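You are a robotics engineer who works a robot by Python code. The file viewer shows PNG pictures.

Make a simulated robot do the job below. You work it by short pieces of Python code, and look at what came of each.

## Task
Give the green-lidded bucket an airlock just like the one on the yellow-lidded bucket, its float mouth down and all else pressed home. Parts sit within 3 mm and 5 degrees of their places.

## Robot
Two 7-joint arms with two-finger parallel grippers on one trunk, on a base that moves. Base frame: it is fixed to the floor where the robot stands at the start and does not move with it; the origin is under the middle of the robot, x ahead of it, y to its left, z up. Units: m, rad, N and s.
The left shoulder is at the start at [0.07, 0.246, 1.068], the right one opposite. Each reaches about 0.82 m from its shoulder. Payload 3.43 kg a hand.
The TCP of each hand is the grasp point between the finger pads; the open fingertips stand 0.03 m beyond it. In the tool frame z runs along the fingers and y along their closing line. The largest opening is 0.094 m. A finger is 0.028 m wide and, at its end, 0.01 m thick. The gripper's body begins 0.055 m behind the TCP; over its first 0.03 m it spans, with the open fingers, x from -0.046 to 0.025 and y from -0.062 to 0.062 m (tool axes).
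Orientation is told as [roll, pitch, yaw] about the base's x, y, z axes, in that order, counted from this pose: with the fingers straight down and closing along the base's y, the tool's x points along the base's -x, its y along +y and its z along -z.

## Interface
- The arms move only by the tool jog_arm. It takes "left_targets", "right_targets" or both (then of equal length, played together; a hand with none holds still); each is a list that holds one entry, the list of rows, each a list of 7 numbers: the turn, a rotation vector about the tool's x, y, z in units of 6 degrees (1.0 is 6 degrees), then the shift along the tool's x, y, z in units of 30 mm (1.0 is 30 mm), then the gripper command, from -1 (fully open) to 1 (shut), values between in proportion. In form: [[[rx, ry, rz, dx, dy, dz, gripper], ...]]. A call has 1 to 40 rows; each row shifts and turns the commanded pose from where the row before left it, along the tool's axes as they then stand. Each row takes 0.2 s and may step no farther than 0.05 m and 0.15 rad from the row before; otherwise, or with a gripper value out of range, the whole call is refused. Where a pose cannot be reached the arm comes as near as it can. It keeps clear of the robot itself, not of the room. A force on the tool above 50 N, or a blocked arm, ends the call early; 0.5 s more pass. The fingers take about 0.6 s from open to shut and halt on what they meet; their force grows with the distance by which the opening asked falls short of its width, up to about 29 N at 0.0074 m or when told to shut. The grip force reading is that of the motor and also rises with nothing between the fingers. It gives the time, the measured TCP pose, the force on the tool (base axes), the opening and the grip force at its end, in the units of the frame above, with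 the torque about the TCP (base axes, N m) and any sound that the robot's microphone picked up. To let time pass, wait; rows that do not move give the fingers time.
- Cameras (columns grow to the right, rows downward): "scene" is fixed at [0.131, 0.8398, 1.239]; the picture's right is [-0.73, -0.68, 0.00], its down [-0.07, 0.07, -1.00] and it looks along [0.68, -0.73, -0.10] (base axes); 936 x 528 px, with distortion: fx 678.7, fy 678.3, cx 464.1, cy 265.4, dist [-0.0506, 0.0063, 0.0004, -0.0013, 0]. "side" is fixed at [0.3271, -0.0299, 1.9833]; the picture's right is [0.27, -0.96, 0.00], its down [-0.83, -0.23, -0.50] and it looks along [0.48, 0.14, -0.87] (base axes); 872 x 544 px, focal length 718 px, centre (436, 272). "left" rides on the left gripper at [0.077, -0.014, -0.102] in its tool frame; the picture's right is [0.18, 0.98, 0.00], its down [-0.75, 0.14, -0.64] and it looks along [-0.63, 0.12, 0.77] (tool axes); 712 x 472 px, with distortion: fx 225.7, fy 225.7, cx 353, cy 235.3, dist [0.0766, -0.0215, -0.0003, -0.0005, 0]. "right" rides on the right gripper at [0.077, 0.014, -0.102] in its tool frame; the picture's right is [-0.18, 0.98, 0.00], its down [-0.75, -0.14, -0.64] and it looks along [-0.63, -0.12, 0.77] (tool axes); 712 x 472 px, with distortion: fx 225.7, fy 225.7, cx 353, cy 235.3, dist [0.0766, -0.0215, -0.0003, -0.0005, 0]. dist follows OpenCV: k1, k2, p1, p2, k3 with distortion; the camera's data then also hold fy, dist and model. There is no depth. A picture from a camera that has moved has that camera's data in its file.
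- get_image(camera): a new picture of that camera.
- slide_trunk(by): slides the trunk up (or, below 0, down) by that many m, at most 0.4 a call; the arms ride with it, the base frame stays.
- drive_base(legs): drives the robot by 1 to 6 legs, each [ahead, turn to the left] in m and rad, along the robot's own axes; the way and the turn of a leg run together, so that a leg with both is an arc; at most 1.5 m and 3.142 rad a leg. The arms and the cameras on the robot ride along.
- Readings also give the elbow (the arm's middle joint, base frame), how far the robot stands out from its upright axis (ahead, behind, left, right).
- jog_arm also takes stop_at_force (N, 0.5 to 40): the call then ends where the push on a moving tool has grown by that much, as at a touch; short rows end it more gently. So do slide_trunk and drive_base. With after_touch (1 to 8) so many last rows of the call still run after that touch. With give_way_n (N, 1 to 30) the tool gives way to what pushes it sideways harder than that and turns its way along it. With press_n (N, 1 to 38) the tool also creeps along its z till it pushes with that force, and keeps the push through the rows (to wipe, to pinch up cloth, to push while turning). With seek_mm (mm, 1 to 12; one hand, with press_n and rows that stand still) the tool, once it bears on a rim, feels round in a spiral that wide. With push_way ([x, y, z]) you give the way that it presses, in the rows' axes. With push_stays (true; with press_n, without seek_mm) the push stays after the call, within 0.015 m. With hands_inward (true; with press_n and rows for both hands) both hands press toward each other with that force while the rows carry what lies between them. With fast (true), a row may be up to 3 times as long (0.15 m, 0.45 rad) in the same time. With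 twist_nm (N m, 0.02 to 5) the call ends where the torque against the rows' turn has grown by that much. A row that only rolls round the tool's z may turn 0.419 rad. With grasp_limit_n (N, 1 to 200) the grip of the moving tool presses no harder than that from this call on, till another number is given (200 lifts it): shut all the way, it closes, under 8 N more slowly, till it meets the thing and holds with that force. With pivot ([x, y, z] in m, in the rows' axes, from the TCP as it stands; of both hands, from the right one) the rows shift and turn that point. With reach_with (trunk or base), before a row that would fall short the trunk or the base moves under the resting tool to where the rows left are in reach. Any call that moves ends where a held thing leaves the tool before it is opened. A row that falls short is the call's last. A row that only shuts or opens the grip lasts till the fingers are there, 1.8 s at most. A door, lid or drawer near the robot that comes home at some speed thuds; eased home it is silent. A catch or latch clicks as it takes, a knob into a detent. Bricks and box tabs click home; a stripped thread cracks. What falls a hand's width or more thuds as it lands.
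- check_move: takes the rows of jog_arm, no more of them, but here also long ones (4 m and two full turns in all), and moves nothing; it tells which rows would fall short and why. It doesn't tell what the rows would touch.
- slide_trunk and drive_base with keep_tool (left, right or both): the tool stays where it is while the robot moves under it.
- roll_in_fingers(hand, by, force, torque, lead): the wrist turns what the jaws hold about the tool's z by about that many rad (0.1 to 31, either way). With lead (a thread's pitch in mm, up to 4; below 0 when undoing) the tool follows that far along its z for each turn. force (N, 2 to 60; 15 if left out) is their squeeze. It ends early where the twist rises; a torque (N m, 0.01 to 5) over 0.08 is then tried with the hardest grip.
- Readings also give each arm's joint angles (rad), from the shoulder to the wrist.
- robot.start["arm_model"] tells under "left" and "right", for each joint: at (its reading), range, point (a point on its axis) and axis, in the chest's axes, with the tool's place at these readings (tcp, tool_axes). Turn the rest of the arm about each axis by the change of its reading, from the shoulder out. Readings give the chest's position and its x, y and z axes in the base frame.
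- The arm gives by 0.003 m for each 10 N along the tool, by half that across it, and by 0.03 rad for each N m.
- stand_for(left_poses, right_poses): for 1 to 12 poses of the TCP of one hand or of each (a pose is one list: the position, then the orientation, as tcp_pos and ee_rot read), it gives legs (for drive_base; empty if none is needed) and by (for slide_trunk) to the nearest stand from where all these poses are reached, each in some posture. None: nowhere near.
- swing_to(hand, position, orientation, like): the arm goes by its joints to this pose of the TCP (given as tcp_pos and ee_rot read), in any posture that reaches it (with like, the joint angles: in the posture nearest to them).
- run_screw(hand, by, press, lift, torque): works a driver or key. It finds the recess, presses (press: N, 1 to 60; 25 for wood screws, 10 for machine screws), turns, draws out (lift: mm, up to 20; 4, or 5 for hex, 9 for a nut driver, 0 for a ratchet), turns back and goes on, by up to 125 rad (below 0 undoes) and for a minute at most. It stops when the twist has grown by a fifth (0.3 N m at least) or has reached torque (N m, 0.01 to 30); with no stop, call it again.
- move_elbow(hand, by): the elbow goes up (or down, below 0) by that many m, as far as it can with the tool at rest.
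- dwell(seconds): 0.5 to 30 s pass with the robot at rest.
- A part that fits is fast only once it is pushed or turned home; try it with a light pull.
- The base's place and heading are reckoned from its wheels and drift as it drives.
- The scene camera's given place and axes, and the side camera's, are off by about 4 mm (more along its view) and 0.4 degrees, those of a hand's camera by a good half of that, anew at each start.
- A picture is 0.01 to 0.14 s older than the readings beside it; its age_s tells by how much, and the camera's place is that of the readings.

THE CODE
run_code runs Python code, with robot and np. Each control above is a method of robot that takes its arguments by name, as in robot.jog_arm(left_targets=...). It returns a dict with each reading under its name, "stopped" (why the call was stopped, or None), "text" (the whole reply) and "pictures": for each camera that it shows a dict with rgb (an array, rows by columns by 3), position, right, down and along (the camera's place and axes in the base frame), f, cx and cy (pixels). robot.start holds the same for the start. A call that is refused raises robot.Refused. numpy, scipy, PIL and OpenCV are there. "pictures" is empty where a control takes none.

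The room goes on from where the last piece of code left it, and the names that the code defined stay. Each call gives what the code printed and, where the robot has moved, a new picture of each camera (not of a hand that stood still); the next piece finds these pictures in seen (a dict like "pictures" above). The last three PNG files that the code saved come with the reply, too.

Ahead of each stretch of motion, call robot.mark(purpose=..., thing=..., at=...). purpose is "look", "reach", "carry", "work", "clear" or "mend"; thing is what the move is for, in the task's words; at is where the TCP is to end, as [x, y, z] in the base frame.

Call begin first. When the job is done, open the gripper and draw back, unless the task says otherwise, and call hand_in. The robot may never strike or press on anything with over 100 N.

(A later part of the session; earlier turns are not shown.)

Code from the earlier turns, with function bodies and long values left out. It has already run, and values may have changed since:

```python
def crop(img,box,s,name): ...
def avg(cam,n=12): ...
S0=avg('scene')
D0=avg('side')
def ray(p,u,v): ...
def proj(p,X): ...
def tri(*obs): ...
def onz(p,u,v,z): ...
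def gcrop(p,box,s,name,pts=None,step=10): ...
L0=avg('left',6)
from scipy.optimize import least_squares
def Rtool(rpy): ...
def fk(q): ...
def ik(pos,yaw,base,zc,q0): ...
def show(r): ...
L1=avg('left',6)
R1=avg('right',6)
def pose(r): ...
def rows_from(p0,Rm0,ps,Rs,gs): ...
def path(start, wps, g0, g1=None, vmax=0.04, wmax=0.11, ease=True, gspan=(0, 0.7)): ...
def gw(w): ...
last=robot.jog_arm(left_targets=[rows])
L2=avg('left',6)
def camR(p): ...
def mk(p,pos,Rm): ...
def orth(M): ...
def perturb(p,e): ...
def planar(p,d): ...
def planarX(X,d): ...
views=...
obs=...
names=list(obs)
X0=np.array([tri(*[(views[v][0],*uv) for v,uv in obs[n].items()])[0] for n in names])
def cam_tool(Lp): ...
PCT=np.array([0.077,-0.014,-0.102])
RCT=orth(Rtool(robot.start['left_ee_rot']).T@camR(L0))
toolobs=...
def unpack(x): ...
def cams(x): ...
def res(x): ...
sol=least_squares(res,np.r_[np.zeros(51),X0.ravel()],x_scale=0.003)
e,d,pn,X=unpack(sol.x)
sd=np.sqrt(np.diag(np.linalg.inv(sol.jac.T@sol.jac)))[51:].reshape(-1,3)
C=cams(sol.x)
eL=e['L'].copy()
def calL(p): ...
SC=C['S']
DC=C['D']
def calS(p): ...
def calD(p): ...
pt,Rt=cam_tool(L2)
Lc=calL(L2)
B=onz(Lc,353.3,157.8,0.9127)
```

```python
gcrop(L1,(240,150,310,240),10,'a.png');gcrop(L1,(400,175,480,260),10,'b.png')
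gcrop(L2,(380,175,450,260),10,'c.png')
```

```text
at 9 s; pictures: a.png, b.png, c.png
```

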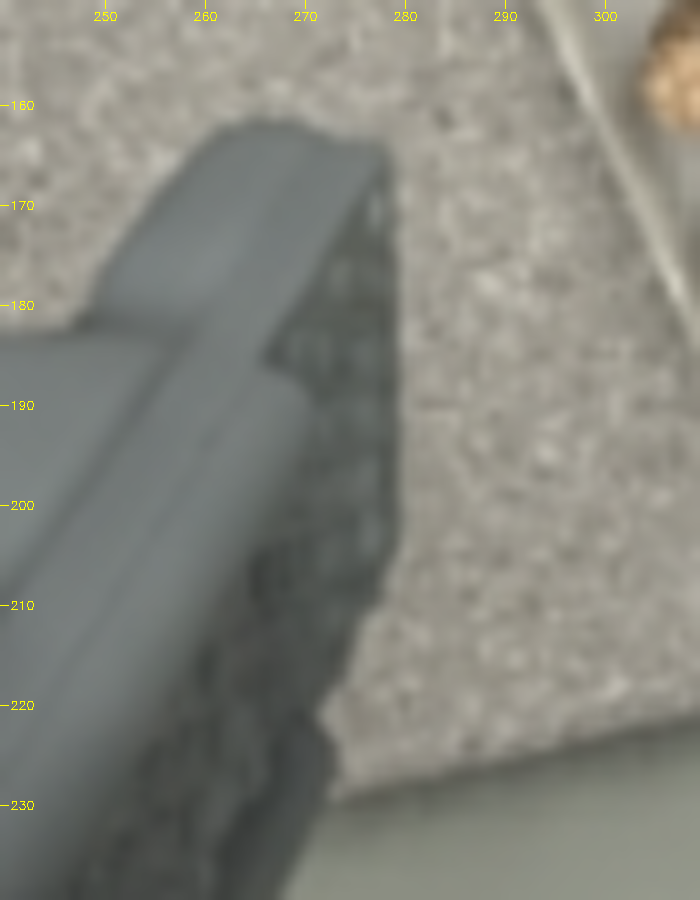

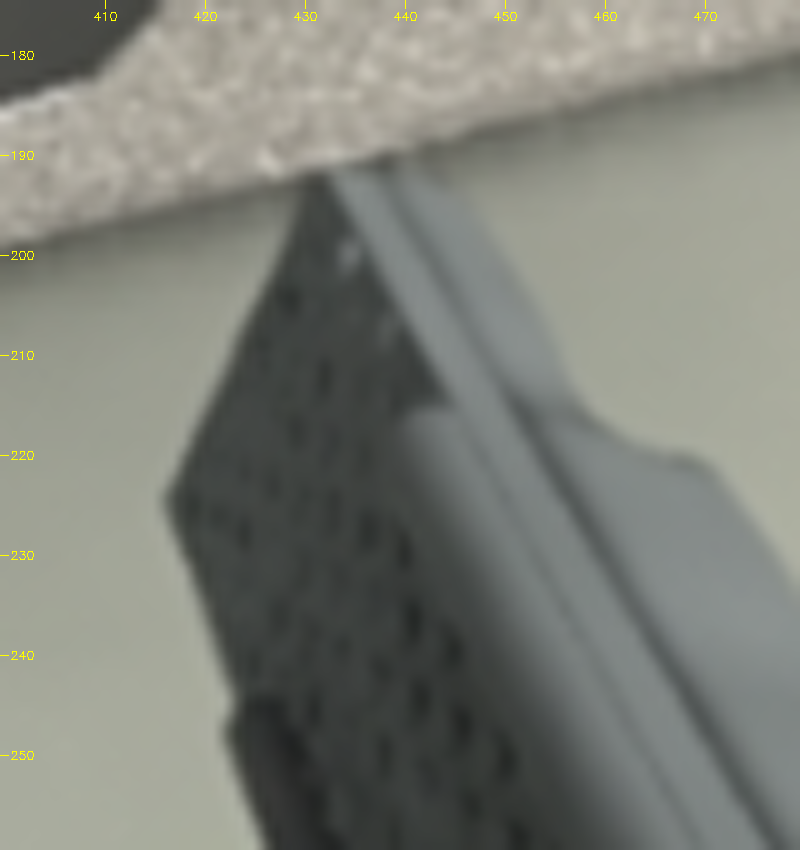

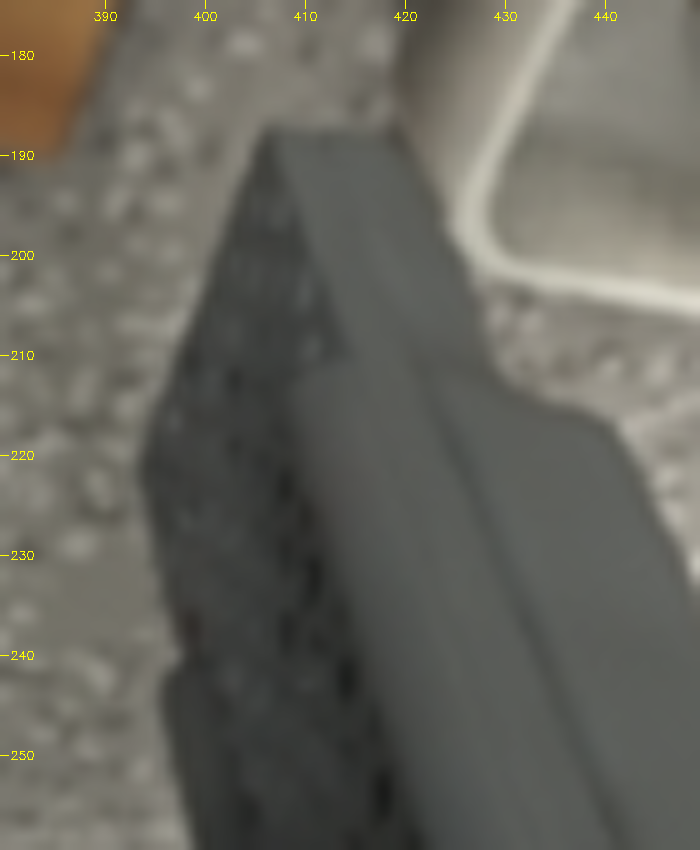

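```python
Lnom=mk(L2,PCT,RCT)
fobs=[(1,-1,.0941,(278.3,164)),(-1,-1,.0941,(279.5,204)),(1,1,.0941,(431,191.5)),(-1,1,.0941,(415.8,224.3)),(1,-1,.06,(307.8,170)),(1,1,.06,(406,187.3)),(-1,1,.06,(393.2,221.3))]
def res2(x):
    w,zt,go=x[-3:];x=x[:-3];q=perturb(Lnom,x[12:18]);out=list(res(x))
    for sx,sy,o,uv in fobs: out+=list((proj(q,np.array([sx*w,sy*(o/2+go),zt]))[0]-uv)/0.5)
    out+=[(w-.013)/.002,(zt-.03)/.001,go/.001]
    return np.array(out)
sol2=least_squares(res2,np.r_[sol.x,.012,.03,0],x_scale=0.003)
e,d,pn,X=unpack(sol2.x[:-3]);print(sol2.cost,sol2.x[-3:],sol2.fun[-17:].round(1));print({k:v.round(4) for k,v in e.items()},d.round(4))
for n,x in zip(names,X):print(n,x.round(4))
C=cams(sol2.x[:-3]);W=dict(zip(names,X));eL=e['L'].copy();SC=C['S'];DC=C['D']
Lc=calL(L2);B=onz(Lc,353.3,157.8,W['bung'][2]);print(B,Rt.T@(B-pt))
```

```text
25.635743564561235 [0.01365373 0.02937459 0.00098874] [ 0.1  0.9  0.2 -0.9  0.7 -0.3 -0.1  0.8 -0.3 -0.2 -0.4 -0.4 -0.6 -0.2
  0.3 -0.6  1. ]
{'S': array([-0.0004,  0.0025,  0.0131, -0.0084,  0.0018, -0.0065]), 'D': array([ 0.0023,  0.0028,  0.002 , -0.006 ,  0.0013,  0.0029]), 'L': array([-0.0012,  0.0004,  0.0014,  0.0011,  0.0012, -0.0014]), 'R': array([ 0.0013,  0.0009, -0.0013, -0.0002,  0.0038,  0.0025])} [ 0.0009 -0.0019 -0.0014]
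float [ 0.8237 -0.0901  0.92  ]
cap [ 0.8421 -0.1497  0.8953]
body [ 0.8478 -0.2129  0.9895]
bung [ 0.8435 -0.2826  0.9126]
b_fl [ 0.8044 -0.0361  0.8806]
b_bl [ 0.8831 -0.0335  0.879 ]
b_fr [ 0.8121 -0.3239  0.8798]
b_br [ 0.8901 -0.3211  0.8814]
mcap [1.0416 0.1059 1.1195]
hole [0.943  0.4058 1.0197]
[ 0.8441445  -0.28236316  0.91263334] [ 0.00181882 -0.00065458  0.09310413]
at 9 s; pictures: none, as the robot has not moved
```

```python
def rel(dv,g0,g1=None,vmax=0.03,rv=(0,0,0),gspan=(0,1)):
    dv=np.array(dv,float);n=max(1,int(np.ceil(np.linalg.norm(dv)/vmax)))
    if n>=2:
        n+=1;w=np.ones(n);w[0]=.6;w[-1]=.4
    else: w=np.ones(1)
    w/=w.sum();g1=g0 if g1 is None else g1
    u=np.cumsum(w)
    return [[*map(float,np.array(rv)*a/np.radians(6)),*map(float,dv*a/0.03),float(g0+(g1-g0)*np.clip((b-gspan[0])/(gspan[1]-gspan[0]),0,1))] for a,b in zip(w,u)]
def hold(g,n=1): return [[0,0,0,0,0,0,float(g)] for _ in range(n)]
robot.mark(purpose='reach',thing='airlock bung',at=[0.844,-0.2825,0.928])
rows=rel([0.0015,-0.0007,0.0775],gw(0.06),gw(0.05),vmax=0.025)+hold(gw(0.05))+hold(1,2)
last=robot.jog_arm(left_targets=[rows]);show(last)
L3=avg('left',6);S3=avg('scene',8)
gcrop(L3,(290,130,430,270),7,'a.png')
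gcrop(S3,(540,300,630,400),10,'b.png')
print(cam_tool(L3)[0])
```

```text
stopped: None
  t 11.4
  left_tcp_pos [0.8446, -0.2814, 0.9286]
  left_ee_rot [-0.002, 0.002, -1.518]
  left_ft_force [0.5, 0.6, 0.4]
  left_ft_torque [0.01, 0.02, -0.02]
  left_opening 0.0336
  left_grasp_force 29.2
  left_joint angles [2.028, -0.176, 0.461, 1.326, -0.244, -0.915, -0.113]
  left_elbow [0.7326, -0.0538, 1.3364]
  chest position [0.3485, -0.0757, 1.2361]
  robot x, y, heading [0.3486, -0.0772, -0.433]
[ 0.84322832 -0.28198734  0.928838  ]
at 11 s; pictures: scene, left, side, a.png, b.png
```

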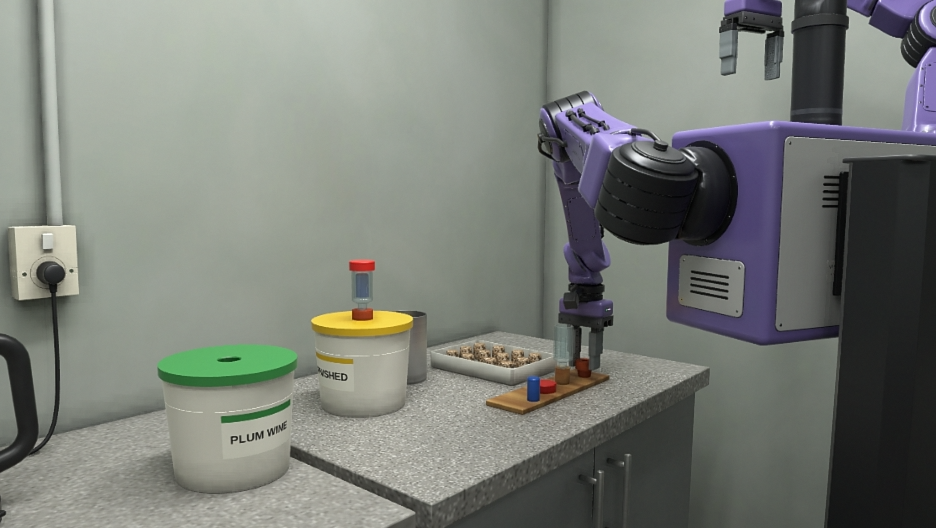

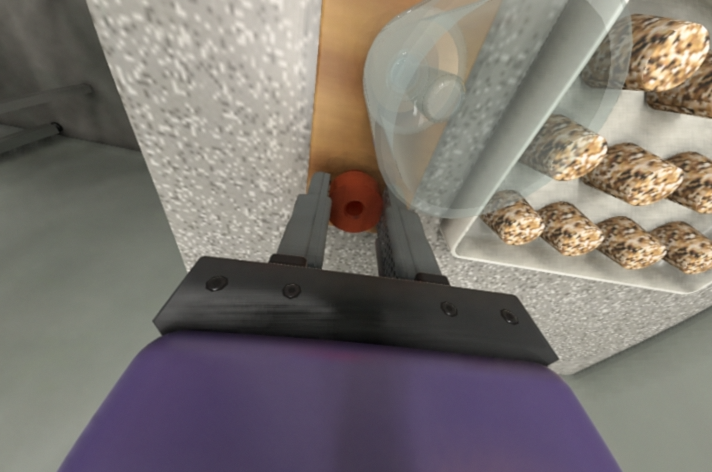

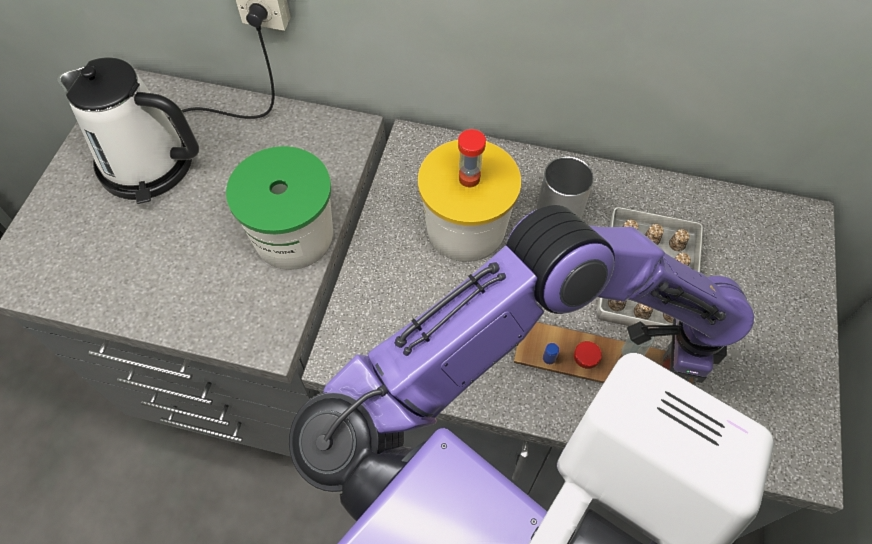

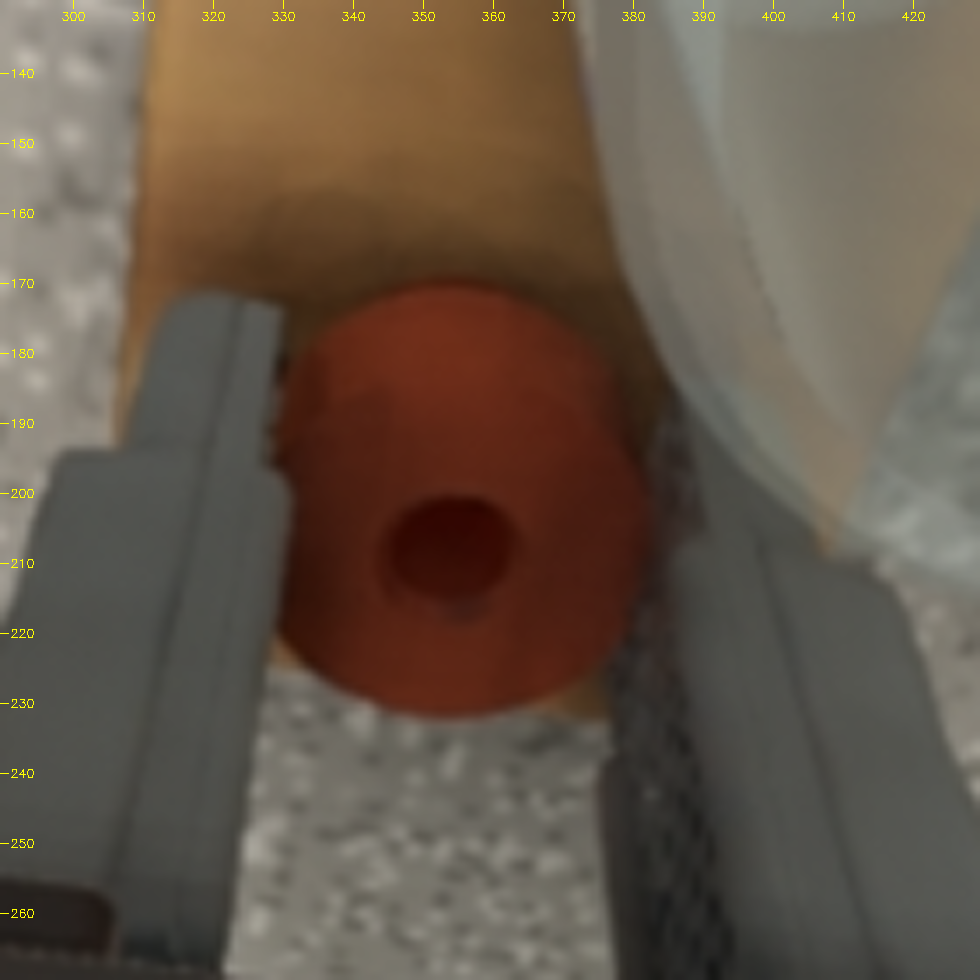

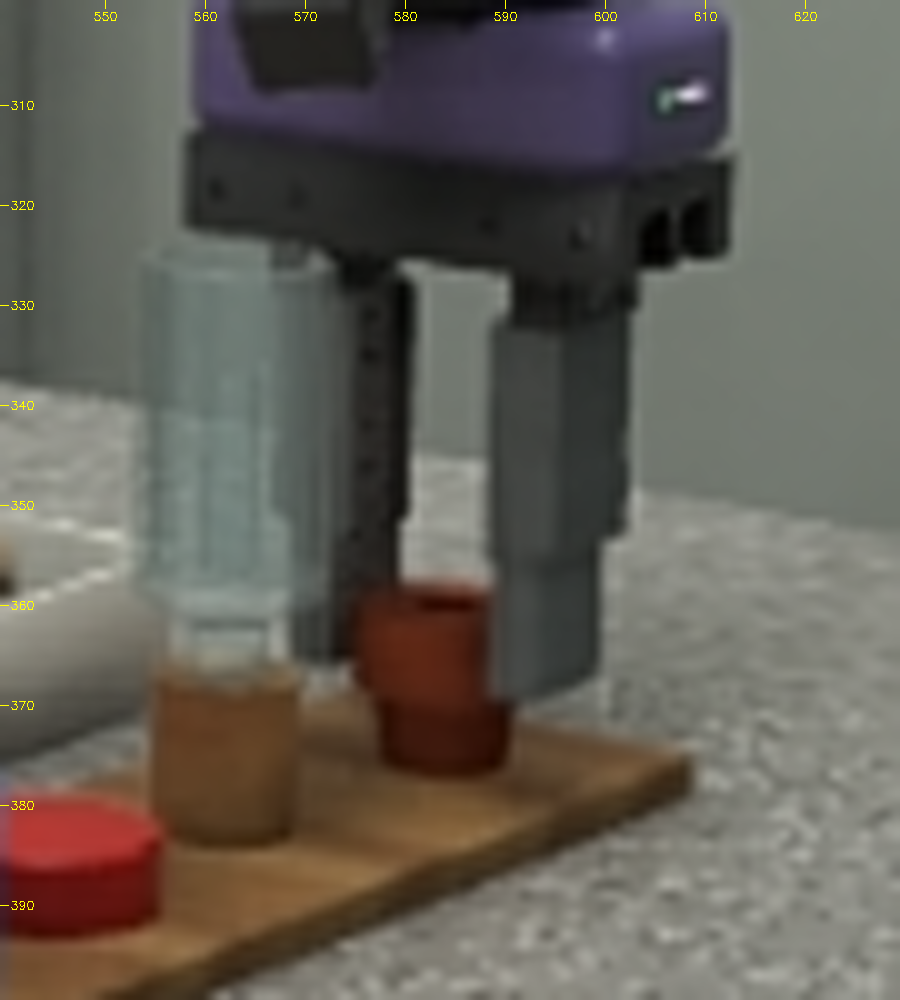

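```python
def LT(p):  # hand camera in the tool frame, calibrated
    q=perturb(Lnom,eL);q['rgb']=p['rgb'];q['f32']=p.get('f32');return q
print('bung in tool',onz(LT(L3),354.3,207.7,0.0162))
def est(r,Lp):
    p1,R1_=pose(r);p2,R2_=cam_tool(Lp);return (p1+p2)/2,orth(R1_+R2_)
YB=-0.49
rows=path(est(last,L3),[((0.844,-0.283,1.04),(0,0,-1.518)),((0.85,-0.22,1.10),(0,0,-1.42)),((0.885,0.10,1.115),(0,0,-0.95)),((0.943,0.4058,1.104),(0,0,YB))],1,vmax=0.04)
print(len(rows),robot.check_move(left_targets=[rows])['text'])
robot.mark(purpose='carry',thing='airlock bung to the hole in the green lid',at=[0.943,0.4058,1.104])
last=robot.jog_arm(left_targets=[rows]);show(last)
L4=avg('left',6);S4=avg('scene',8)
gcrop(L4,(220,30,500,270),4,'a.png')
gcrop(S4,(160,270,300,390),8,'b.png')
print(cam_tool(L4)[0])
```

```text
bung in tool [ 9.00760200e-04 -8.20730942e-06  1.62000000e-02]
23 every row is in reach
stopped: None
  t 16.6
  left_tcp_pos [0.9433, 0.4051, 1.0995]
  left_ee_rot [-0.003, -0.002, -0.489]
  left_ft_force [0.3, 0.5, -0.7]
  left_ft_torque [0.01, 0.0, -0.02]
  left_opening 0.0336
  left_grasp_force 29.5
  left_joint angles [2.679, 0.571, -0.93, 1.393, 0.421, -1.218, -0.799]
  left_elbow [0.7003, 0.2266, 1.4347]
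  chest position [0.3495, -0.077, 1.2368]
  robot x, y, heading [0.3486, -0.0772, -0.433]
[0.94361411 0.40510819 1.09938555]
at 17 s; pictures: scene, left, side, a.png, b.png
```

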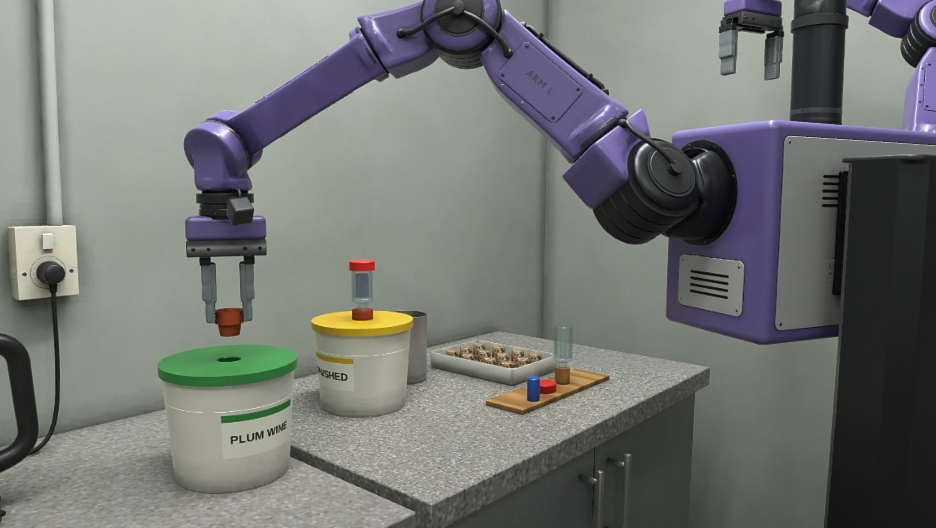

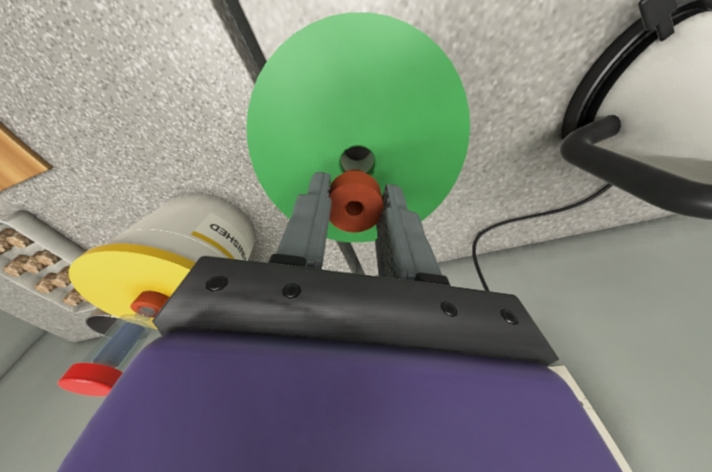

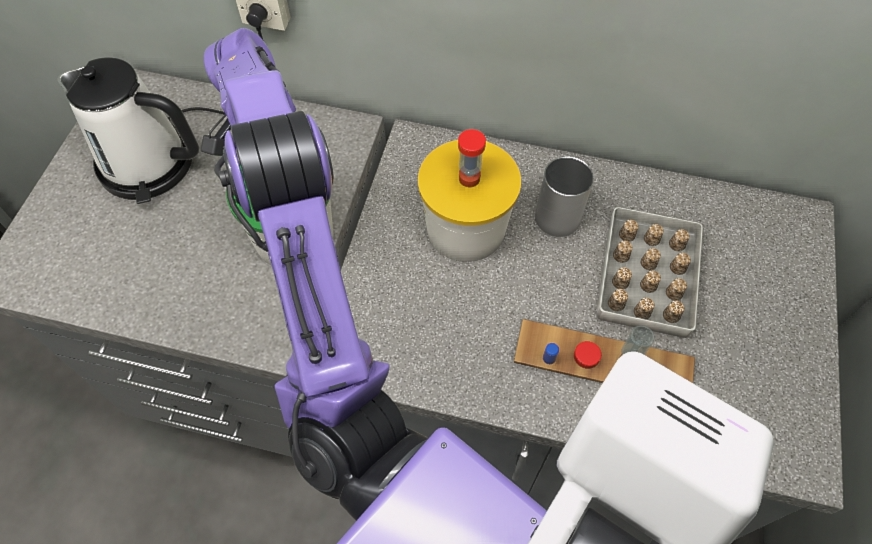

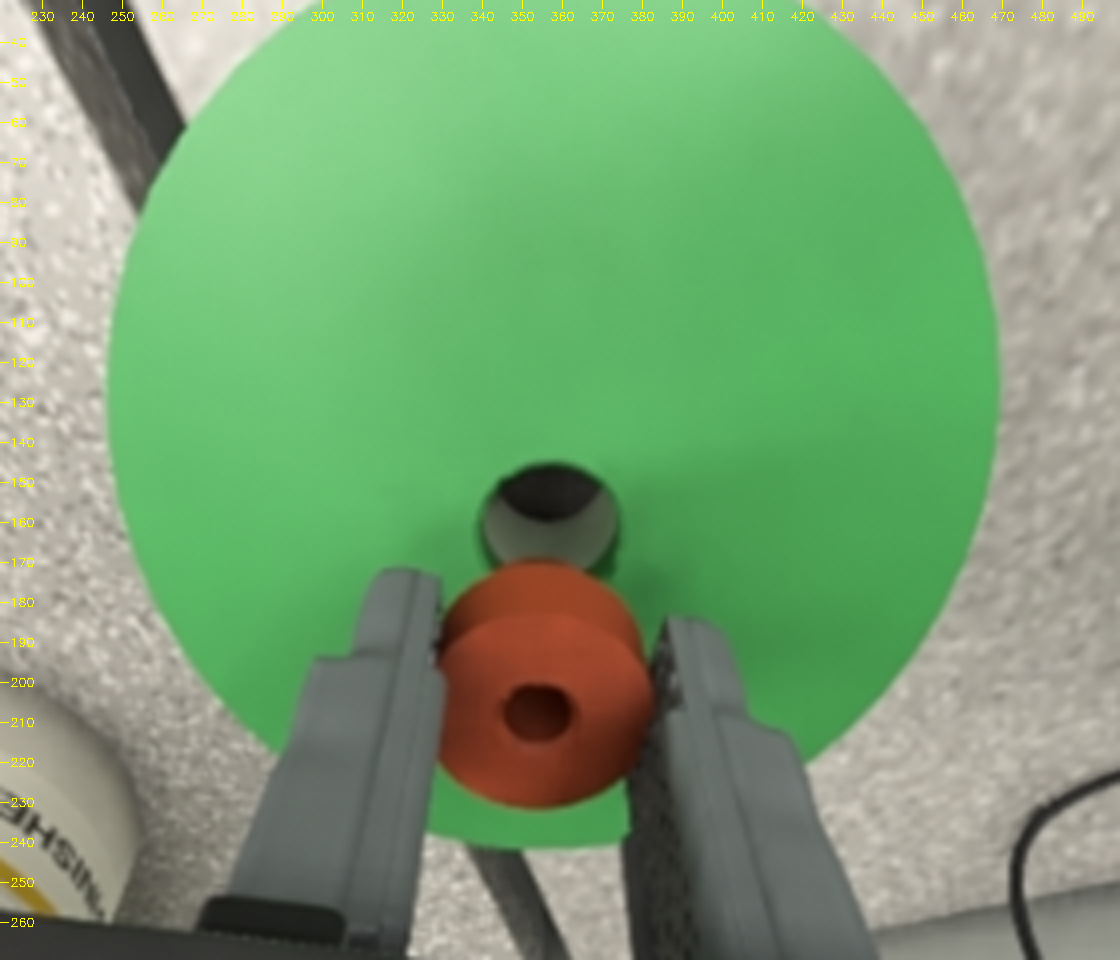

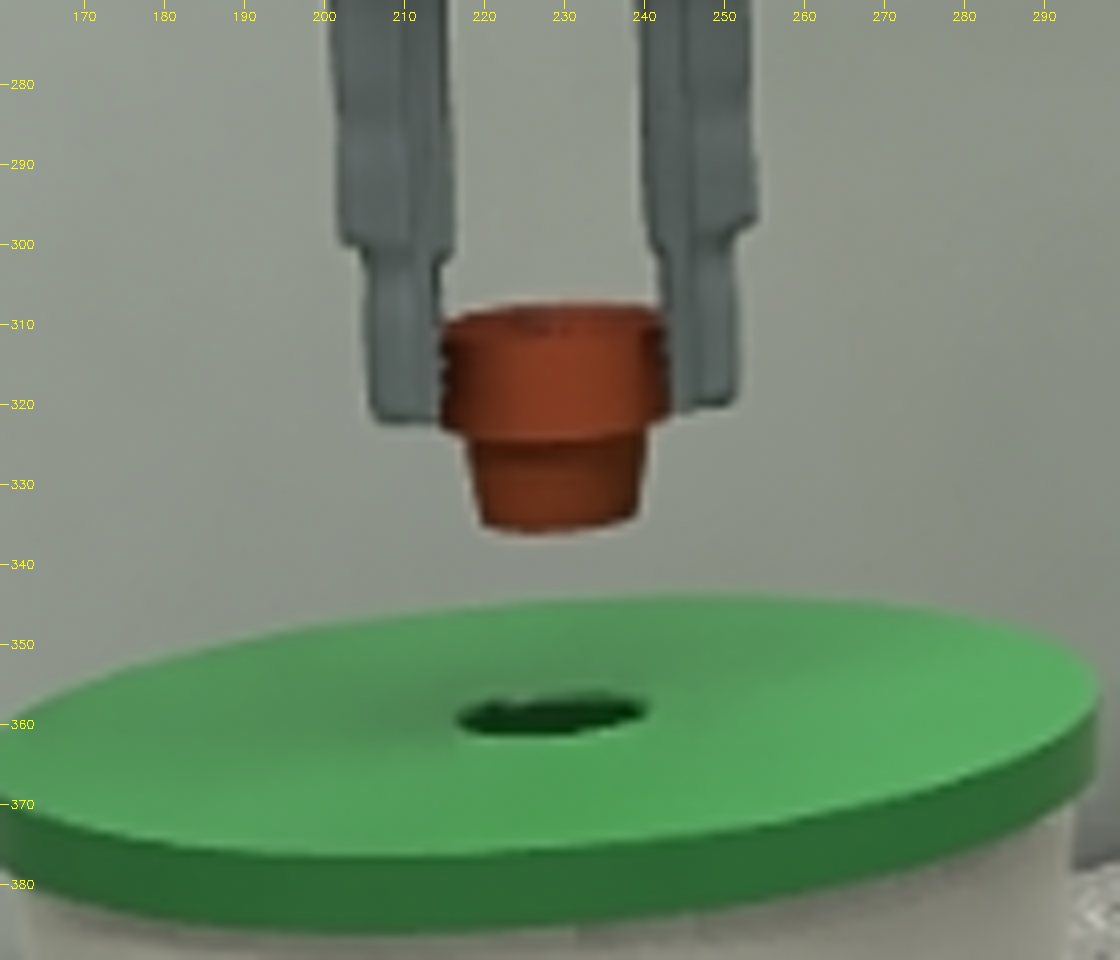

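```python
from scipy.ndimage import map_coordinates
def circ_pts(c,r,ang): return np.stack([c[0]+r*np.cos(ang),c[1]+r*np.sin(ang),np.full(len(ang),c[2])],1)
def edgefit(cam,img,c,r,angs,rng=0.003,sign=0,fixr=False,it=3):
    c=np.array(c,float)
    for _ in range(it):
        rr=np.linspace(-rng,rng,61);P=[]
        for a in angs:
            Xs=np.stack([c[0]+(r+rr)*np.cos(a),c[1]+(r+rr)*np.sin(a),np.full(len(rr),c[2])],1);uv=proj(cam,Xs)
            v=map_coordinates(img,[uv[:,1],uv[:,0]],order=3,mode='nearest');g=np.gradient(v)
            g=np.abs(g) if sign==0 else sign*g
            i=np.argmax(g);w=np.clip(g-0.5*g[i],0,None)*(np.abs(rr-rr[i])<rng/2);k=(w*rr).sum()/max(w.sum(),1e-9)
            P.append([c[0]+(r+k)*np.cos(a),c[1]+(r+k)*np.sin(a)])
        P=np.array(P)
        s=least_squares(lambda x:np.linalg.norm(P-x[:2],axis=1)-(r if fixr else x[2]),[c[0],c[1],r],loss='soft_l1',f_scale=0.0002)
        c[:2]=s.x[:2];r=r if fixr else s.x[2]
    return c,r,float(np.median(np.abs(s.fun)))
T=LT(L4);f=L4['f32'];G=f[...,1]-0.5*(f[...,0]+f[...,2])
for z in (0.0785,0.080):
    print(edgefit(T,G,(0,0,z),0.087,np.radians(np.r_[np.arange(-115,116,5),np.arange(172,190,3)]),rng=0.006,sign=-1))
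    print(edgefit(T,f[...,1],(0,0,z),0.015,np.radians(np.arange(-105,106,7)),rng=0.003,sign=1))
Rr=f[...,0]-f[...,1]
print('bung hole',edgefit(T,f[...,0],(0.001,0,0.015),0.006,np.radians(np.arange(0,360,10)),rng=0.002,sign=1))
print('bung top',edgefit(T,Rr,(0.001,0,0.015),0.018,np.radians(np.arange(140,221,5)),rng=0.002,sign=-1,fixr=True))
print('bung under',edgefit(T,Rr,(0.001,0,0.0315),0.018,np.radians(np.arange(-50,51,5)),rng=0.002,sign=-1,fixr=True))
p,R=est(last,L4)
print(proj(SC,np.array([p+R@[0,0,z] for z in (0.015,0.0294,0.0315,0.0478,0.0787)])))
```

```text
(array([0.0028753 , 0.00239165, 0.0785    ]), np.float64(0.08518798352983034), 6.404911780122369e-05)
(array([0.00308238, 0.00206834, 0.0785    ]), np.float64(0.014703353655652842), 0.00023186214248859492)
(array([0.00226856, 0.00253662, 0.08      ]), np.float64(0.08589899914130147), 6.472131234462608e-05)
(array([0.00248443, 0.00221211, 0.08      ]), np.float64(0.014820101017662464), 0.00023387664024927118)
bung hole (array([ 0.00146388, -0.00029621,  0.015     ]), np.float64(0.005326012603977635), 8.47717770530278e-05)
bung top (array([ 0.00066714, -0.00025464,  0.015     ]), 0.018, 2.697572288961475e-05)
bung under (array([ 0.00011503, -0.00029231,  0.0315    ]), 0.018, 0.0001422645616300025)
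[[227.37700503 309.63915848]
 [227.79159262 320.68872617]
 [227.85240148 322.29647561]
 [228.32735503 334.74378321]
 [229.24173714 358.18278551]]
at 17 s; pictures: none, as the robot has not moved
```

```python
robot.mark(purpose='carry',thing='airlock bung into the hole in the green lid',at=[0.943,0.408,1.067])
rows=[[0,0,0,0.0018/.03,0.0019/.03,0.012/.03,1],[0,0,0,0.0005/.03,0.0005/.03,0.013/.03,1],[0,0,0,0,0,0.007/.03,1]]
last=robot.jog_arm(left_targets=[rows]);show(last)
if np.linalg.norm(last['left_ft_force'])<4 and not last['stopped']:
    robot.mark(purpose='work',thing='press the airlock bung home in the green lid',at=[0.943,0.408,1.053])
    last=robot.jog_arm(left_targets=[hold(1,10)],press_n=25);print(last['text'])
L5=avg('left',4);S5=avg('scene',8)
gcrop(S5,(180,300,280,390),10,'b.png')
gcrop(L5,(290,130,430,270),6,'a.png')
print(cam_tool(L5)[0])
```

```text
stopped: None
  t 17.6
  left_tcp_pos [0.9429, 0.4064, 1.0687]
  left_ee_rot [-0.003, -0.002, -0.489]
  left_ft_force [-0.5, -0.6, 0.0]
  left_ft_torque [0.02, -0.02, -0.01]
  left_opening 0.0336
  left_grasp_force 29.1
  left_joint angles [2.627, 0.599, -0.918, 1.41, 0.429, -1.14, -0.848]
  left_elbow [0.7088, 0.2266, 1.4245]
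  chest position [0.3496, -0.0769, 1.2364]
  robot x, y, heading [0.3486, -0.0772, -0.433]
t: 19.7
left_tcp_pos: [0.9423, 0.4072, 1.0526]
left_ee_rot: [0.009, -0.004, -0.486]
left_ft_force: [1.8, 6.4, 24.9]
left_mean force: [2.2, 4.78, 11.42]
left_ft_torque: [0.06, 0.13, 0.07]
left_opening: 0.0336
left_grasp_force: 29.0
left_joint angles: [2.59, 0.628, -0.897, 1.401, 0.414, -1.089, -0.862]
left_elbow: [0.7165, 0.2332, 1.4149]
right_tcp_pos: [0.5922, -0.4227, 1.4768]
right_ee_rot: [0.003, -0.004, -0.438]
right_ft_force: [0.9, 0.2, 0.1]
right_mean force: [-0.06, -0.26, -0.24]
right_ft_torque: [0.02, -0.02, 0.02]
right_opening: 0.0939
right_grasp_force: 0.0
right_joint angles: [2.962, 0.522, 0.895, 1.342, 0.714, -2.803, 1.899]
right_elbow: [0.3126, -0.4696, 1.4916]
left joints allow a turn about the tool's z of: [2.443, -4.189]
trunk travel left (down, up): [-0.817, 0.023]
robot x, y, heading: [0.3486, -0.0772, -0.433]
stands out: [0.423, 0.272, 0.748, 0.454]
chest position: [0.3469, -0.0764, 1.2356]
chest axes: [[0.9048, -0.4257, 0.0016], [0.4257, 0.9048, 0.0019], [-0.0023, -0.001, 1.0]]
heard: snap
[0.94272988 0.40693941 1.05274838]
at 20 s; pictures: scene, right, left, side, b.png, a.png
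```

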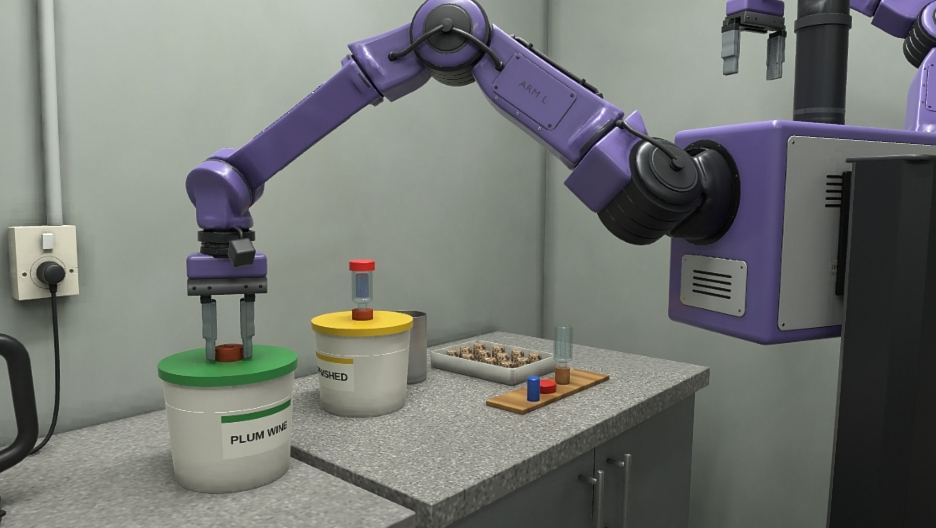

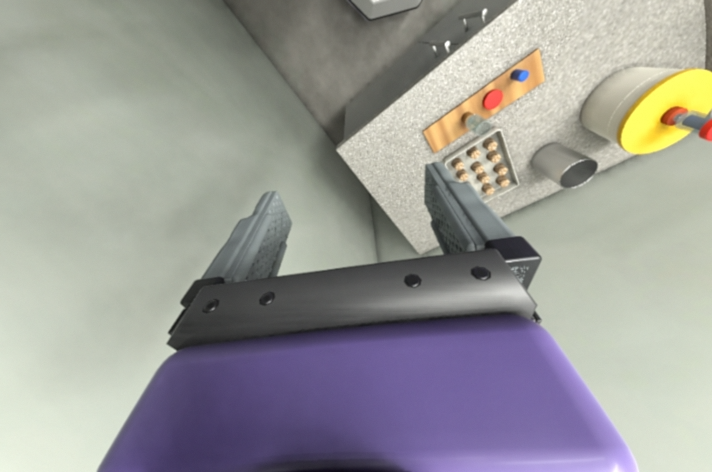

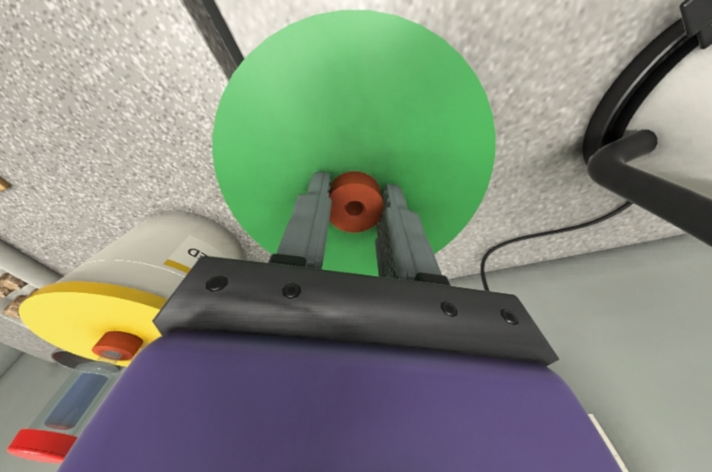

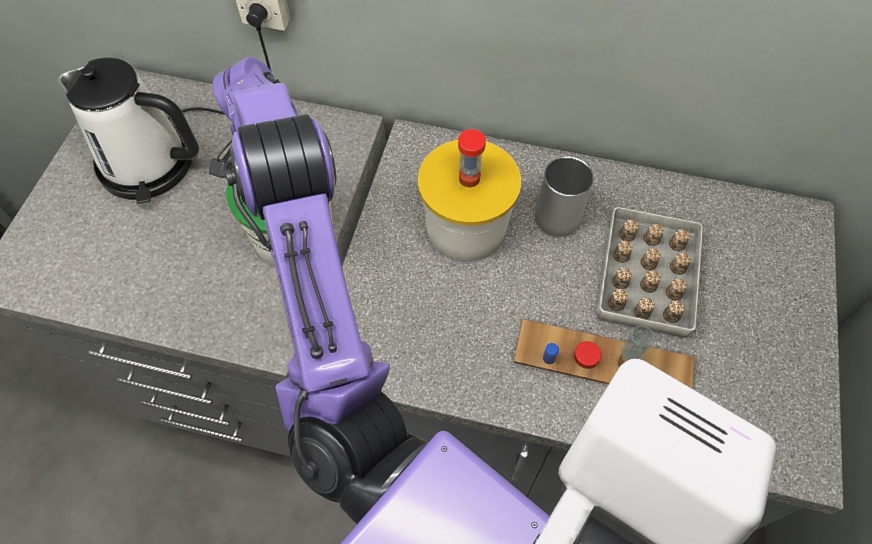

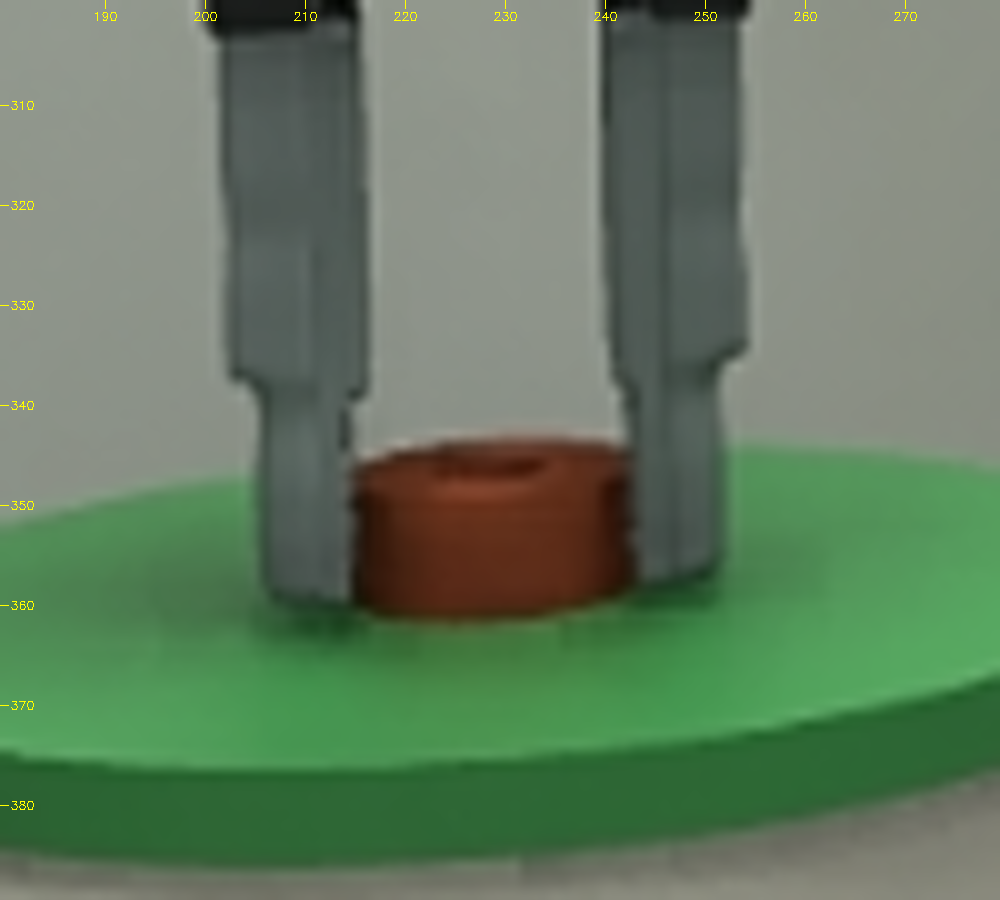

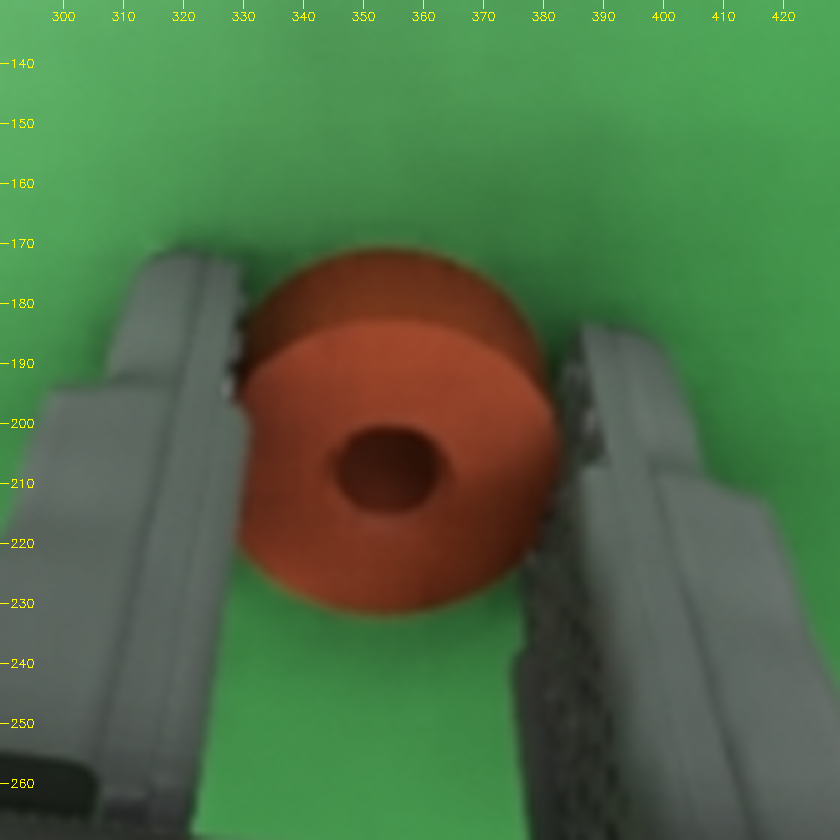

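```python
robot.mark(purpose='work',thing='light pull to check the airlock bung',at=[0.9425,0.407,1.054])
r=robot.dwell(seconds=0.5);show(r);print(r.get('left_mean force'))
```

```text
stopped: None
  t 20.2
  left_tcp_pos [0.9423, 0.4072, 1.0526]
  left_ee_rot [0.011, -0.004, -0.486]
  left_ft_force [1.8, 6.2, 24.3]
  left_ft_torque [0.08, 0.08, 0.07]
  left_opening 0.0336
  left_grasp_force 29.3
  left_joint angles [2.59, 0.627, -0.897, 1.403, 0.414, -1.087, -0.862]
  left_elbow [0.7175, 0.2316, 1.4152]
  chest position [0.3469, -0.0764, 1.2356]
  robot x, y, heading [0.3486, -0.0772, -0.433]
[2.74, 7.26, 23.58]
at 20 s; pictures: scene, side
```

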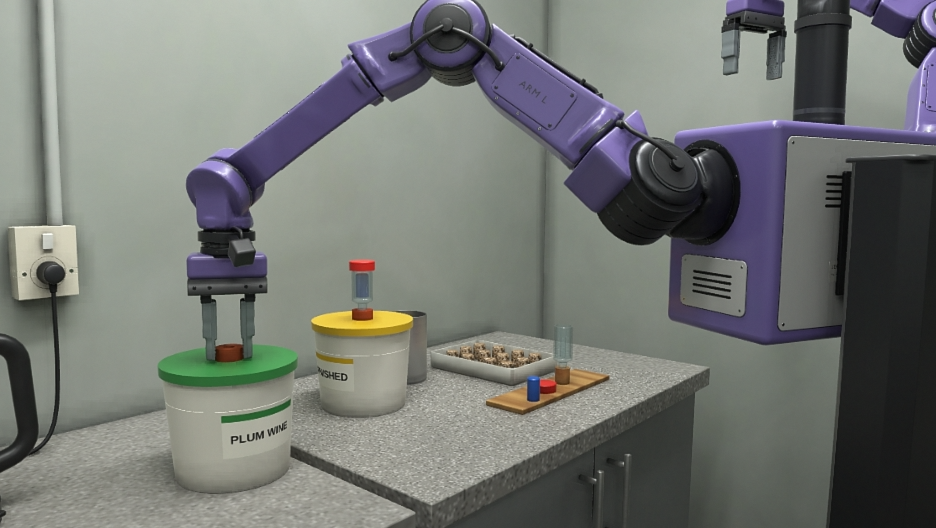

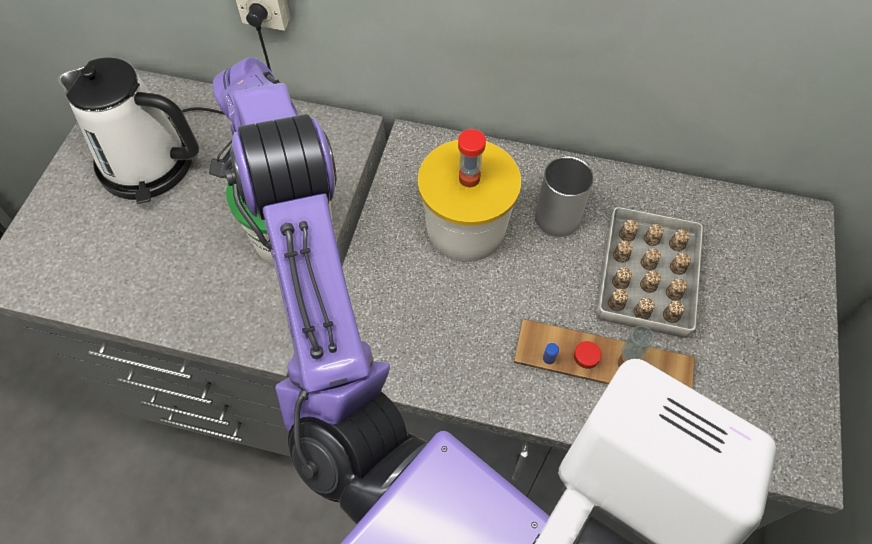

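```python
def pull(target=-3.0,first=0.0015,g=1):
    global last
    step=first;tot=0
    for i in range(5):
        n=max(1,int(np.ceil(step/0.004)))
        last=robot.jog_arm(left_targets=[[[0,0,0,0,0,-step/n/.03,g]]*n]);tot+=step
        fz=last['left_ft_force'][2];print(round(tot,4),last['left_ft_force'],last['left_tcp_pos'],last['left_ee_rot'],last['stopped'],[l for l in last['text'].split('\n') if 'heard' in l])
        if fz<target+0.8 or last['stopped']: break
        if abs(fz)<1.5 and i>=2: break
        step=max(0.0008,(fz-target)*0.00028)
pull()
```

```text
0.0015 [3.8, 7.8, 20.8] [0.9423, 0.4071, 1.0525] [0.011, -0.002, -0.484] None []
0.0082 [1.5, 4.5, 9.5] [0.9423, 0.4071, 1.0525] [0.011, -0.002, -0.486] None []
0.0117 [0.3, 2.5, 1.5] [0.9423, 0.4071, 1.0525] [0.009, -0.002, -0.484] None []
0.0129 [0.4, 2.2, -1.4] [0.9424, 0.4071, 1.0525] [0.009, -0.002, -0.484] None []
at 23 s; pictures: scene, right, side
```

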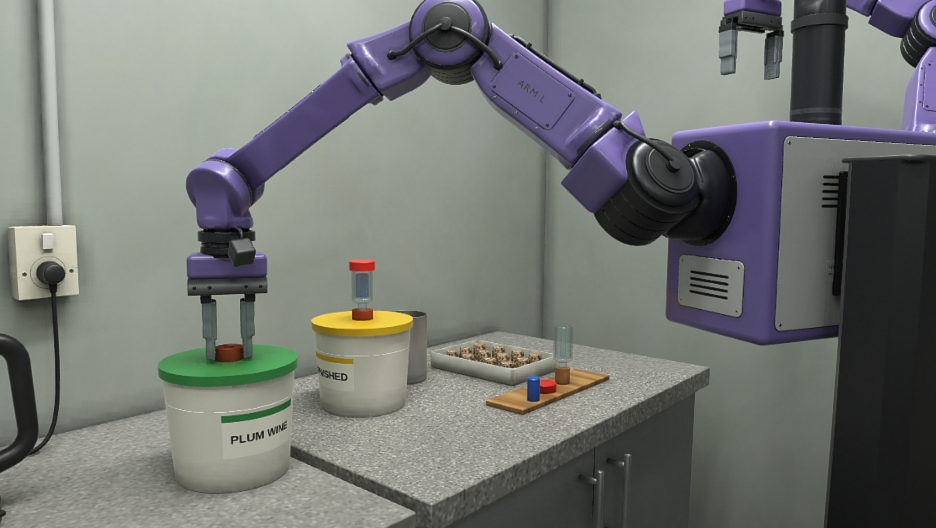

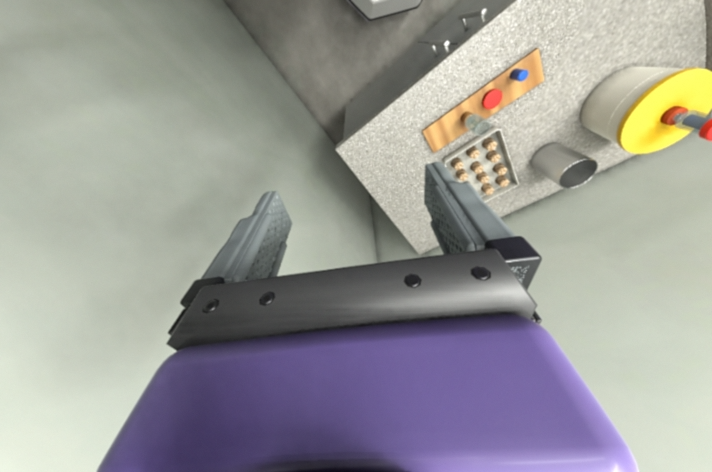

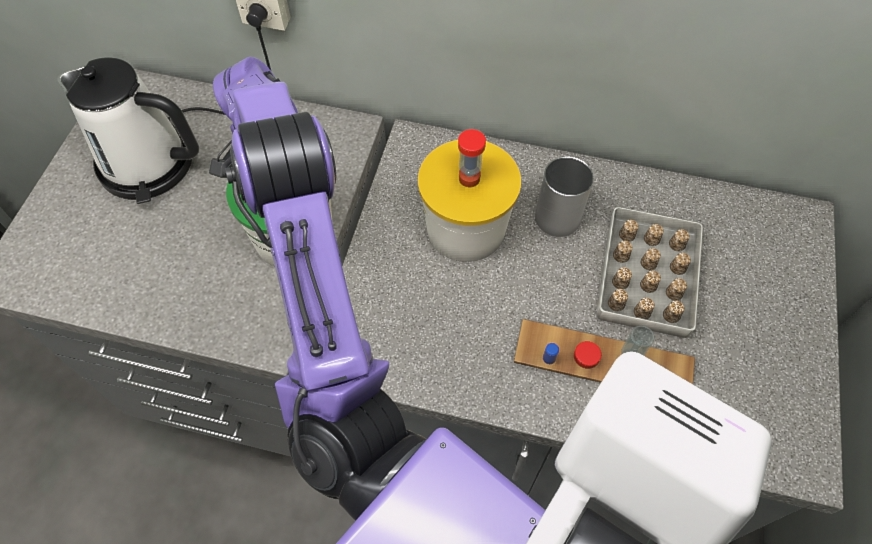

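```python
last=robot.jog_arm(left_targets=[[[0,0,0,0,0,-0.001/.03,1]]]);print(last['left_ft_force'],last['left_tcp_pos'])
if last['left_ft_force'][2]<-2 and last['left_tcp_pos'][2]<1.0535:
    BUNG=np.array([0.9425,0.4070,1.0526])
    st=(np.array([0.9422,0.4062,1.0543]),Rtool([-0.001,-0.002,-0.488]))
    robot.mark(purpose='clear',thing='airlock bung',at=[0.94,0.40,1.095])
    rows=[[0,0,0,0,0,0.0015/.03,gw(0.06)]]+hold(gw(0.06))
    st=(st[0]-[0,0,0.0015],st[1])
    allr=path(st,[((0.941,0.404,1.085),(0,0,-0.49)),((0.925,0.34,1.108),(0,0,-0.5)),((0.875,0.05,1.10),(0,0,-0.55)),((0.851,-0.18,1.06),(0,0,-0.6)),((0.8478,-0.2129,1.04),(0,0,-0.6))],gw(0.06),vmax=0.042)
    print(len(allr),robot.check_move(left_targets=[rows+allr])['text'])
    last=robot.jog_arm(left_targets=[rows]);print(last['left_opening'],last['left_ft_force'],last['left_tcp_pos'],last['left_ee_rot'])
    if last['left_opening']>0.05:
        robot.mark(purpose='reach',thing='clear airlock body',at=[0.8478,-0.2129,1.04])
        last=robot.jog_arm(left_targets=[allr]);show(last)
        L6=avg('left',8);S6=avg('scene',8);D6=avg('side',6)
        gcrop(L6,(280,100,440,260),6,'a.png');gcrop(S6,(520,270,620,400),8,'b.png');gcrop(S6,(190,325,270,385),12,'c.png')
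        print(cam_tool(L6)[0])
```

```text
[0.9, 3.5, -2.6] [0.9423, 0.4071, 1.0525]
19 every row is in reach
0.0597 [0.1, -0.1, -0.9] [0.9427, 0.4059, 1.0524] [-0.001, -0.008, -0.492]
stopped: None
  t 28.1
  left_tcp_pos [0.8478, -0.2119, 1.0396]
  left_ee_rot [0.001, 0.0, -0.6]
  left_ft_force [0.1, 0.5, -0.3]
  left_ft_torque [0.03, -0.01, 0.01]
  left_opening 0.0597
  left_grasp_force 0.1
  left_joint angles [2.491, -0.216, 0.269, 1.665, 0.25, -0.927, 0.424]
  left_elbow [0.6586, -0.0312, 1.4448]
  chest position [0.3503, -0.0771, 1.2378]
  robot x, y, heading [0.3486, -0.0772, -0.433]
[ 0.84657427 -0.21243763  1.03950221]
at 28 s; pictures: scene, left, side, a.png, b.png, c.png
```

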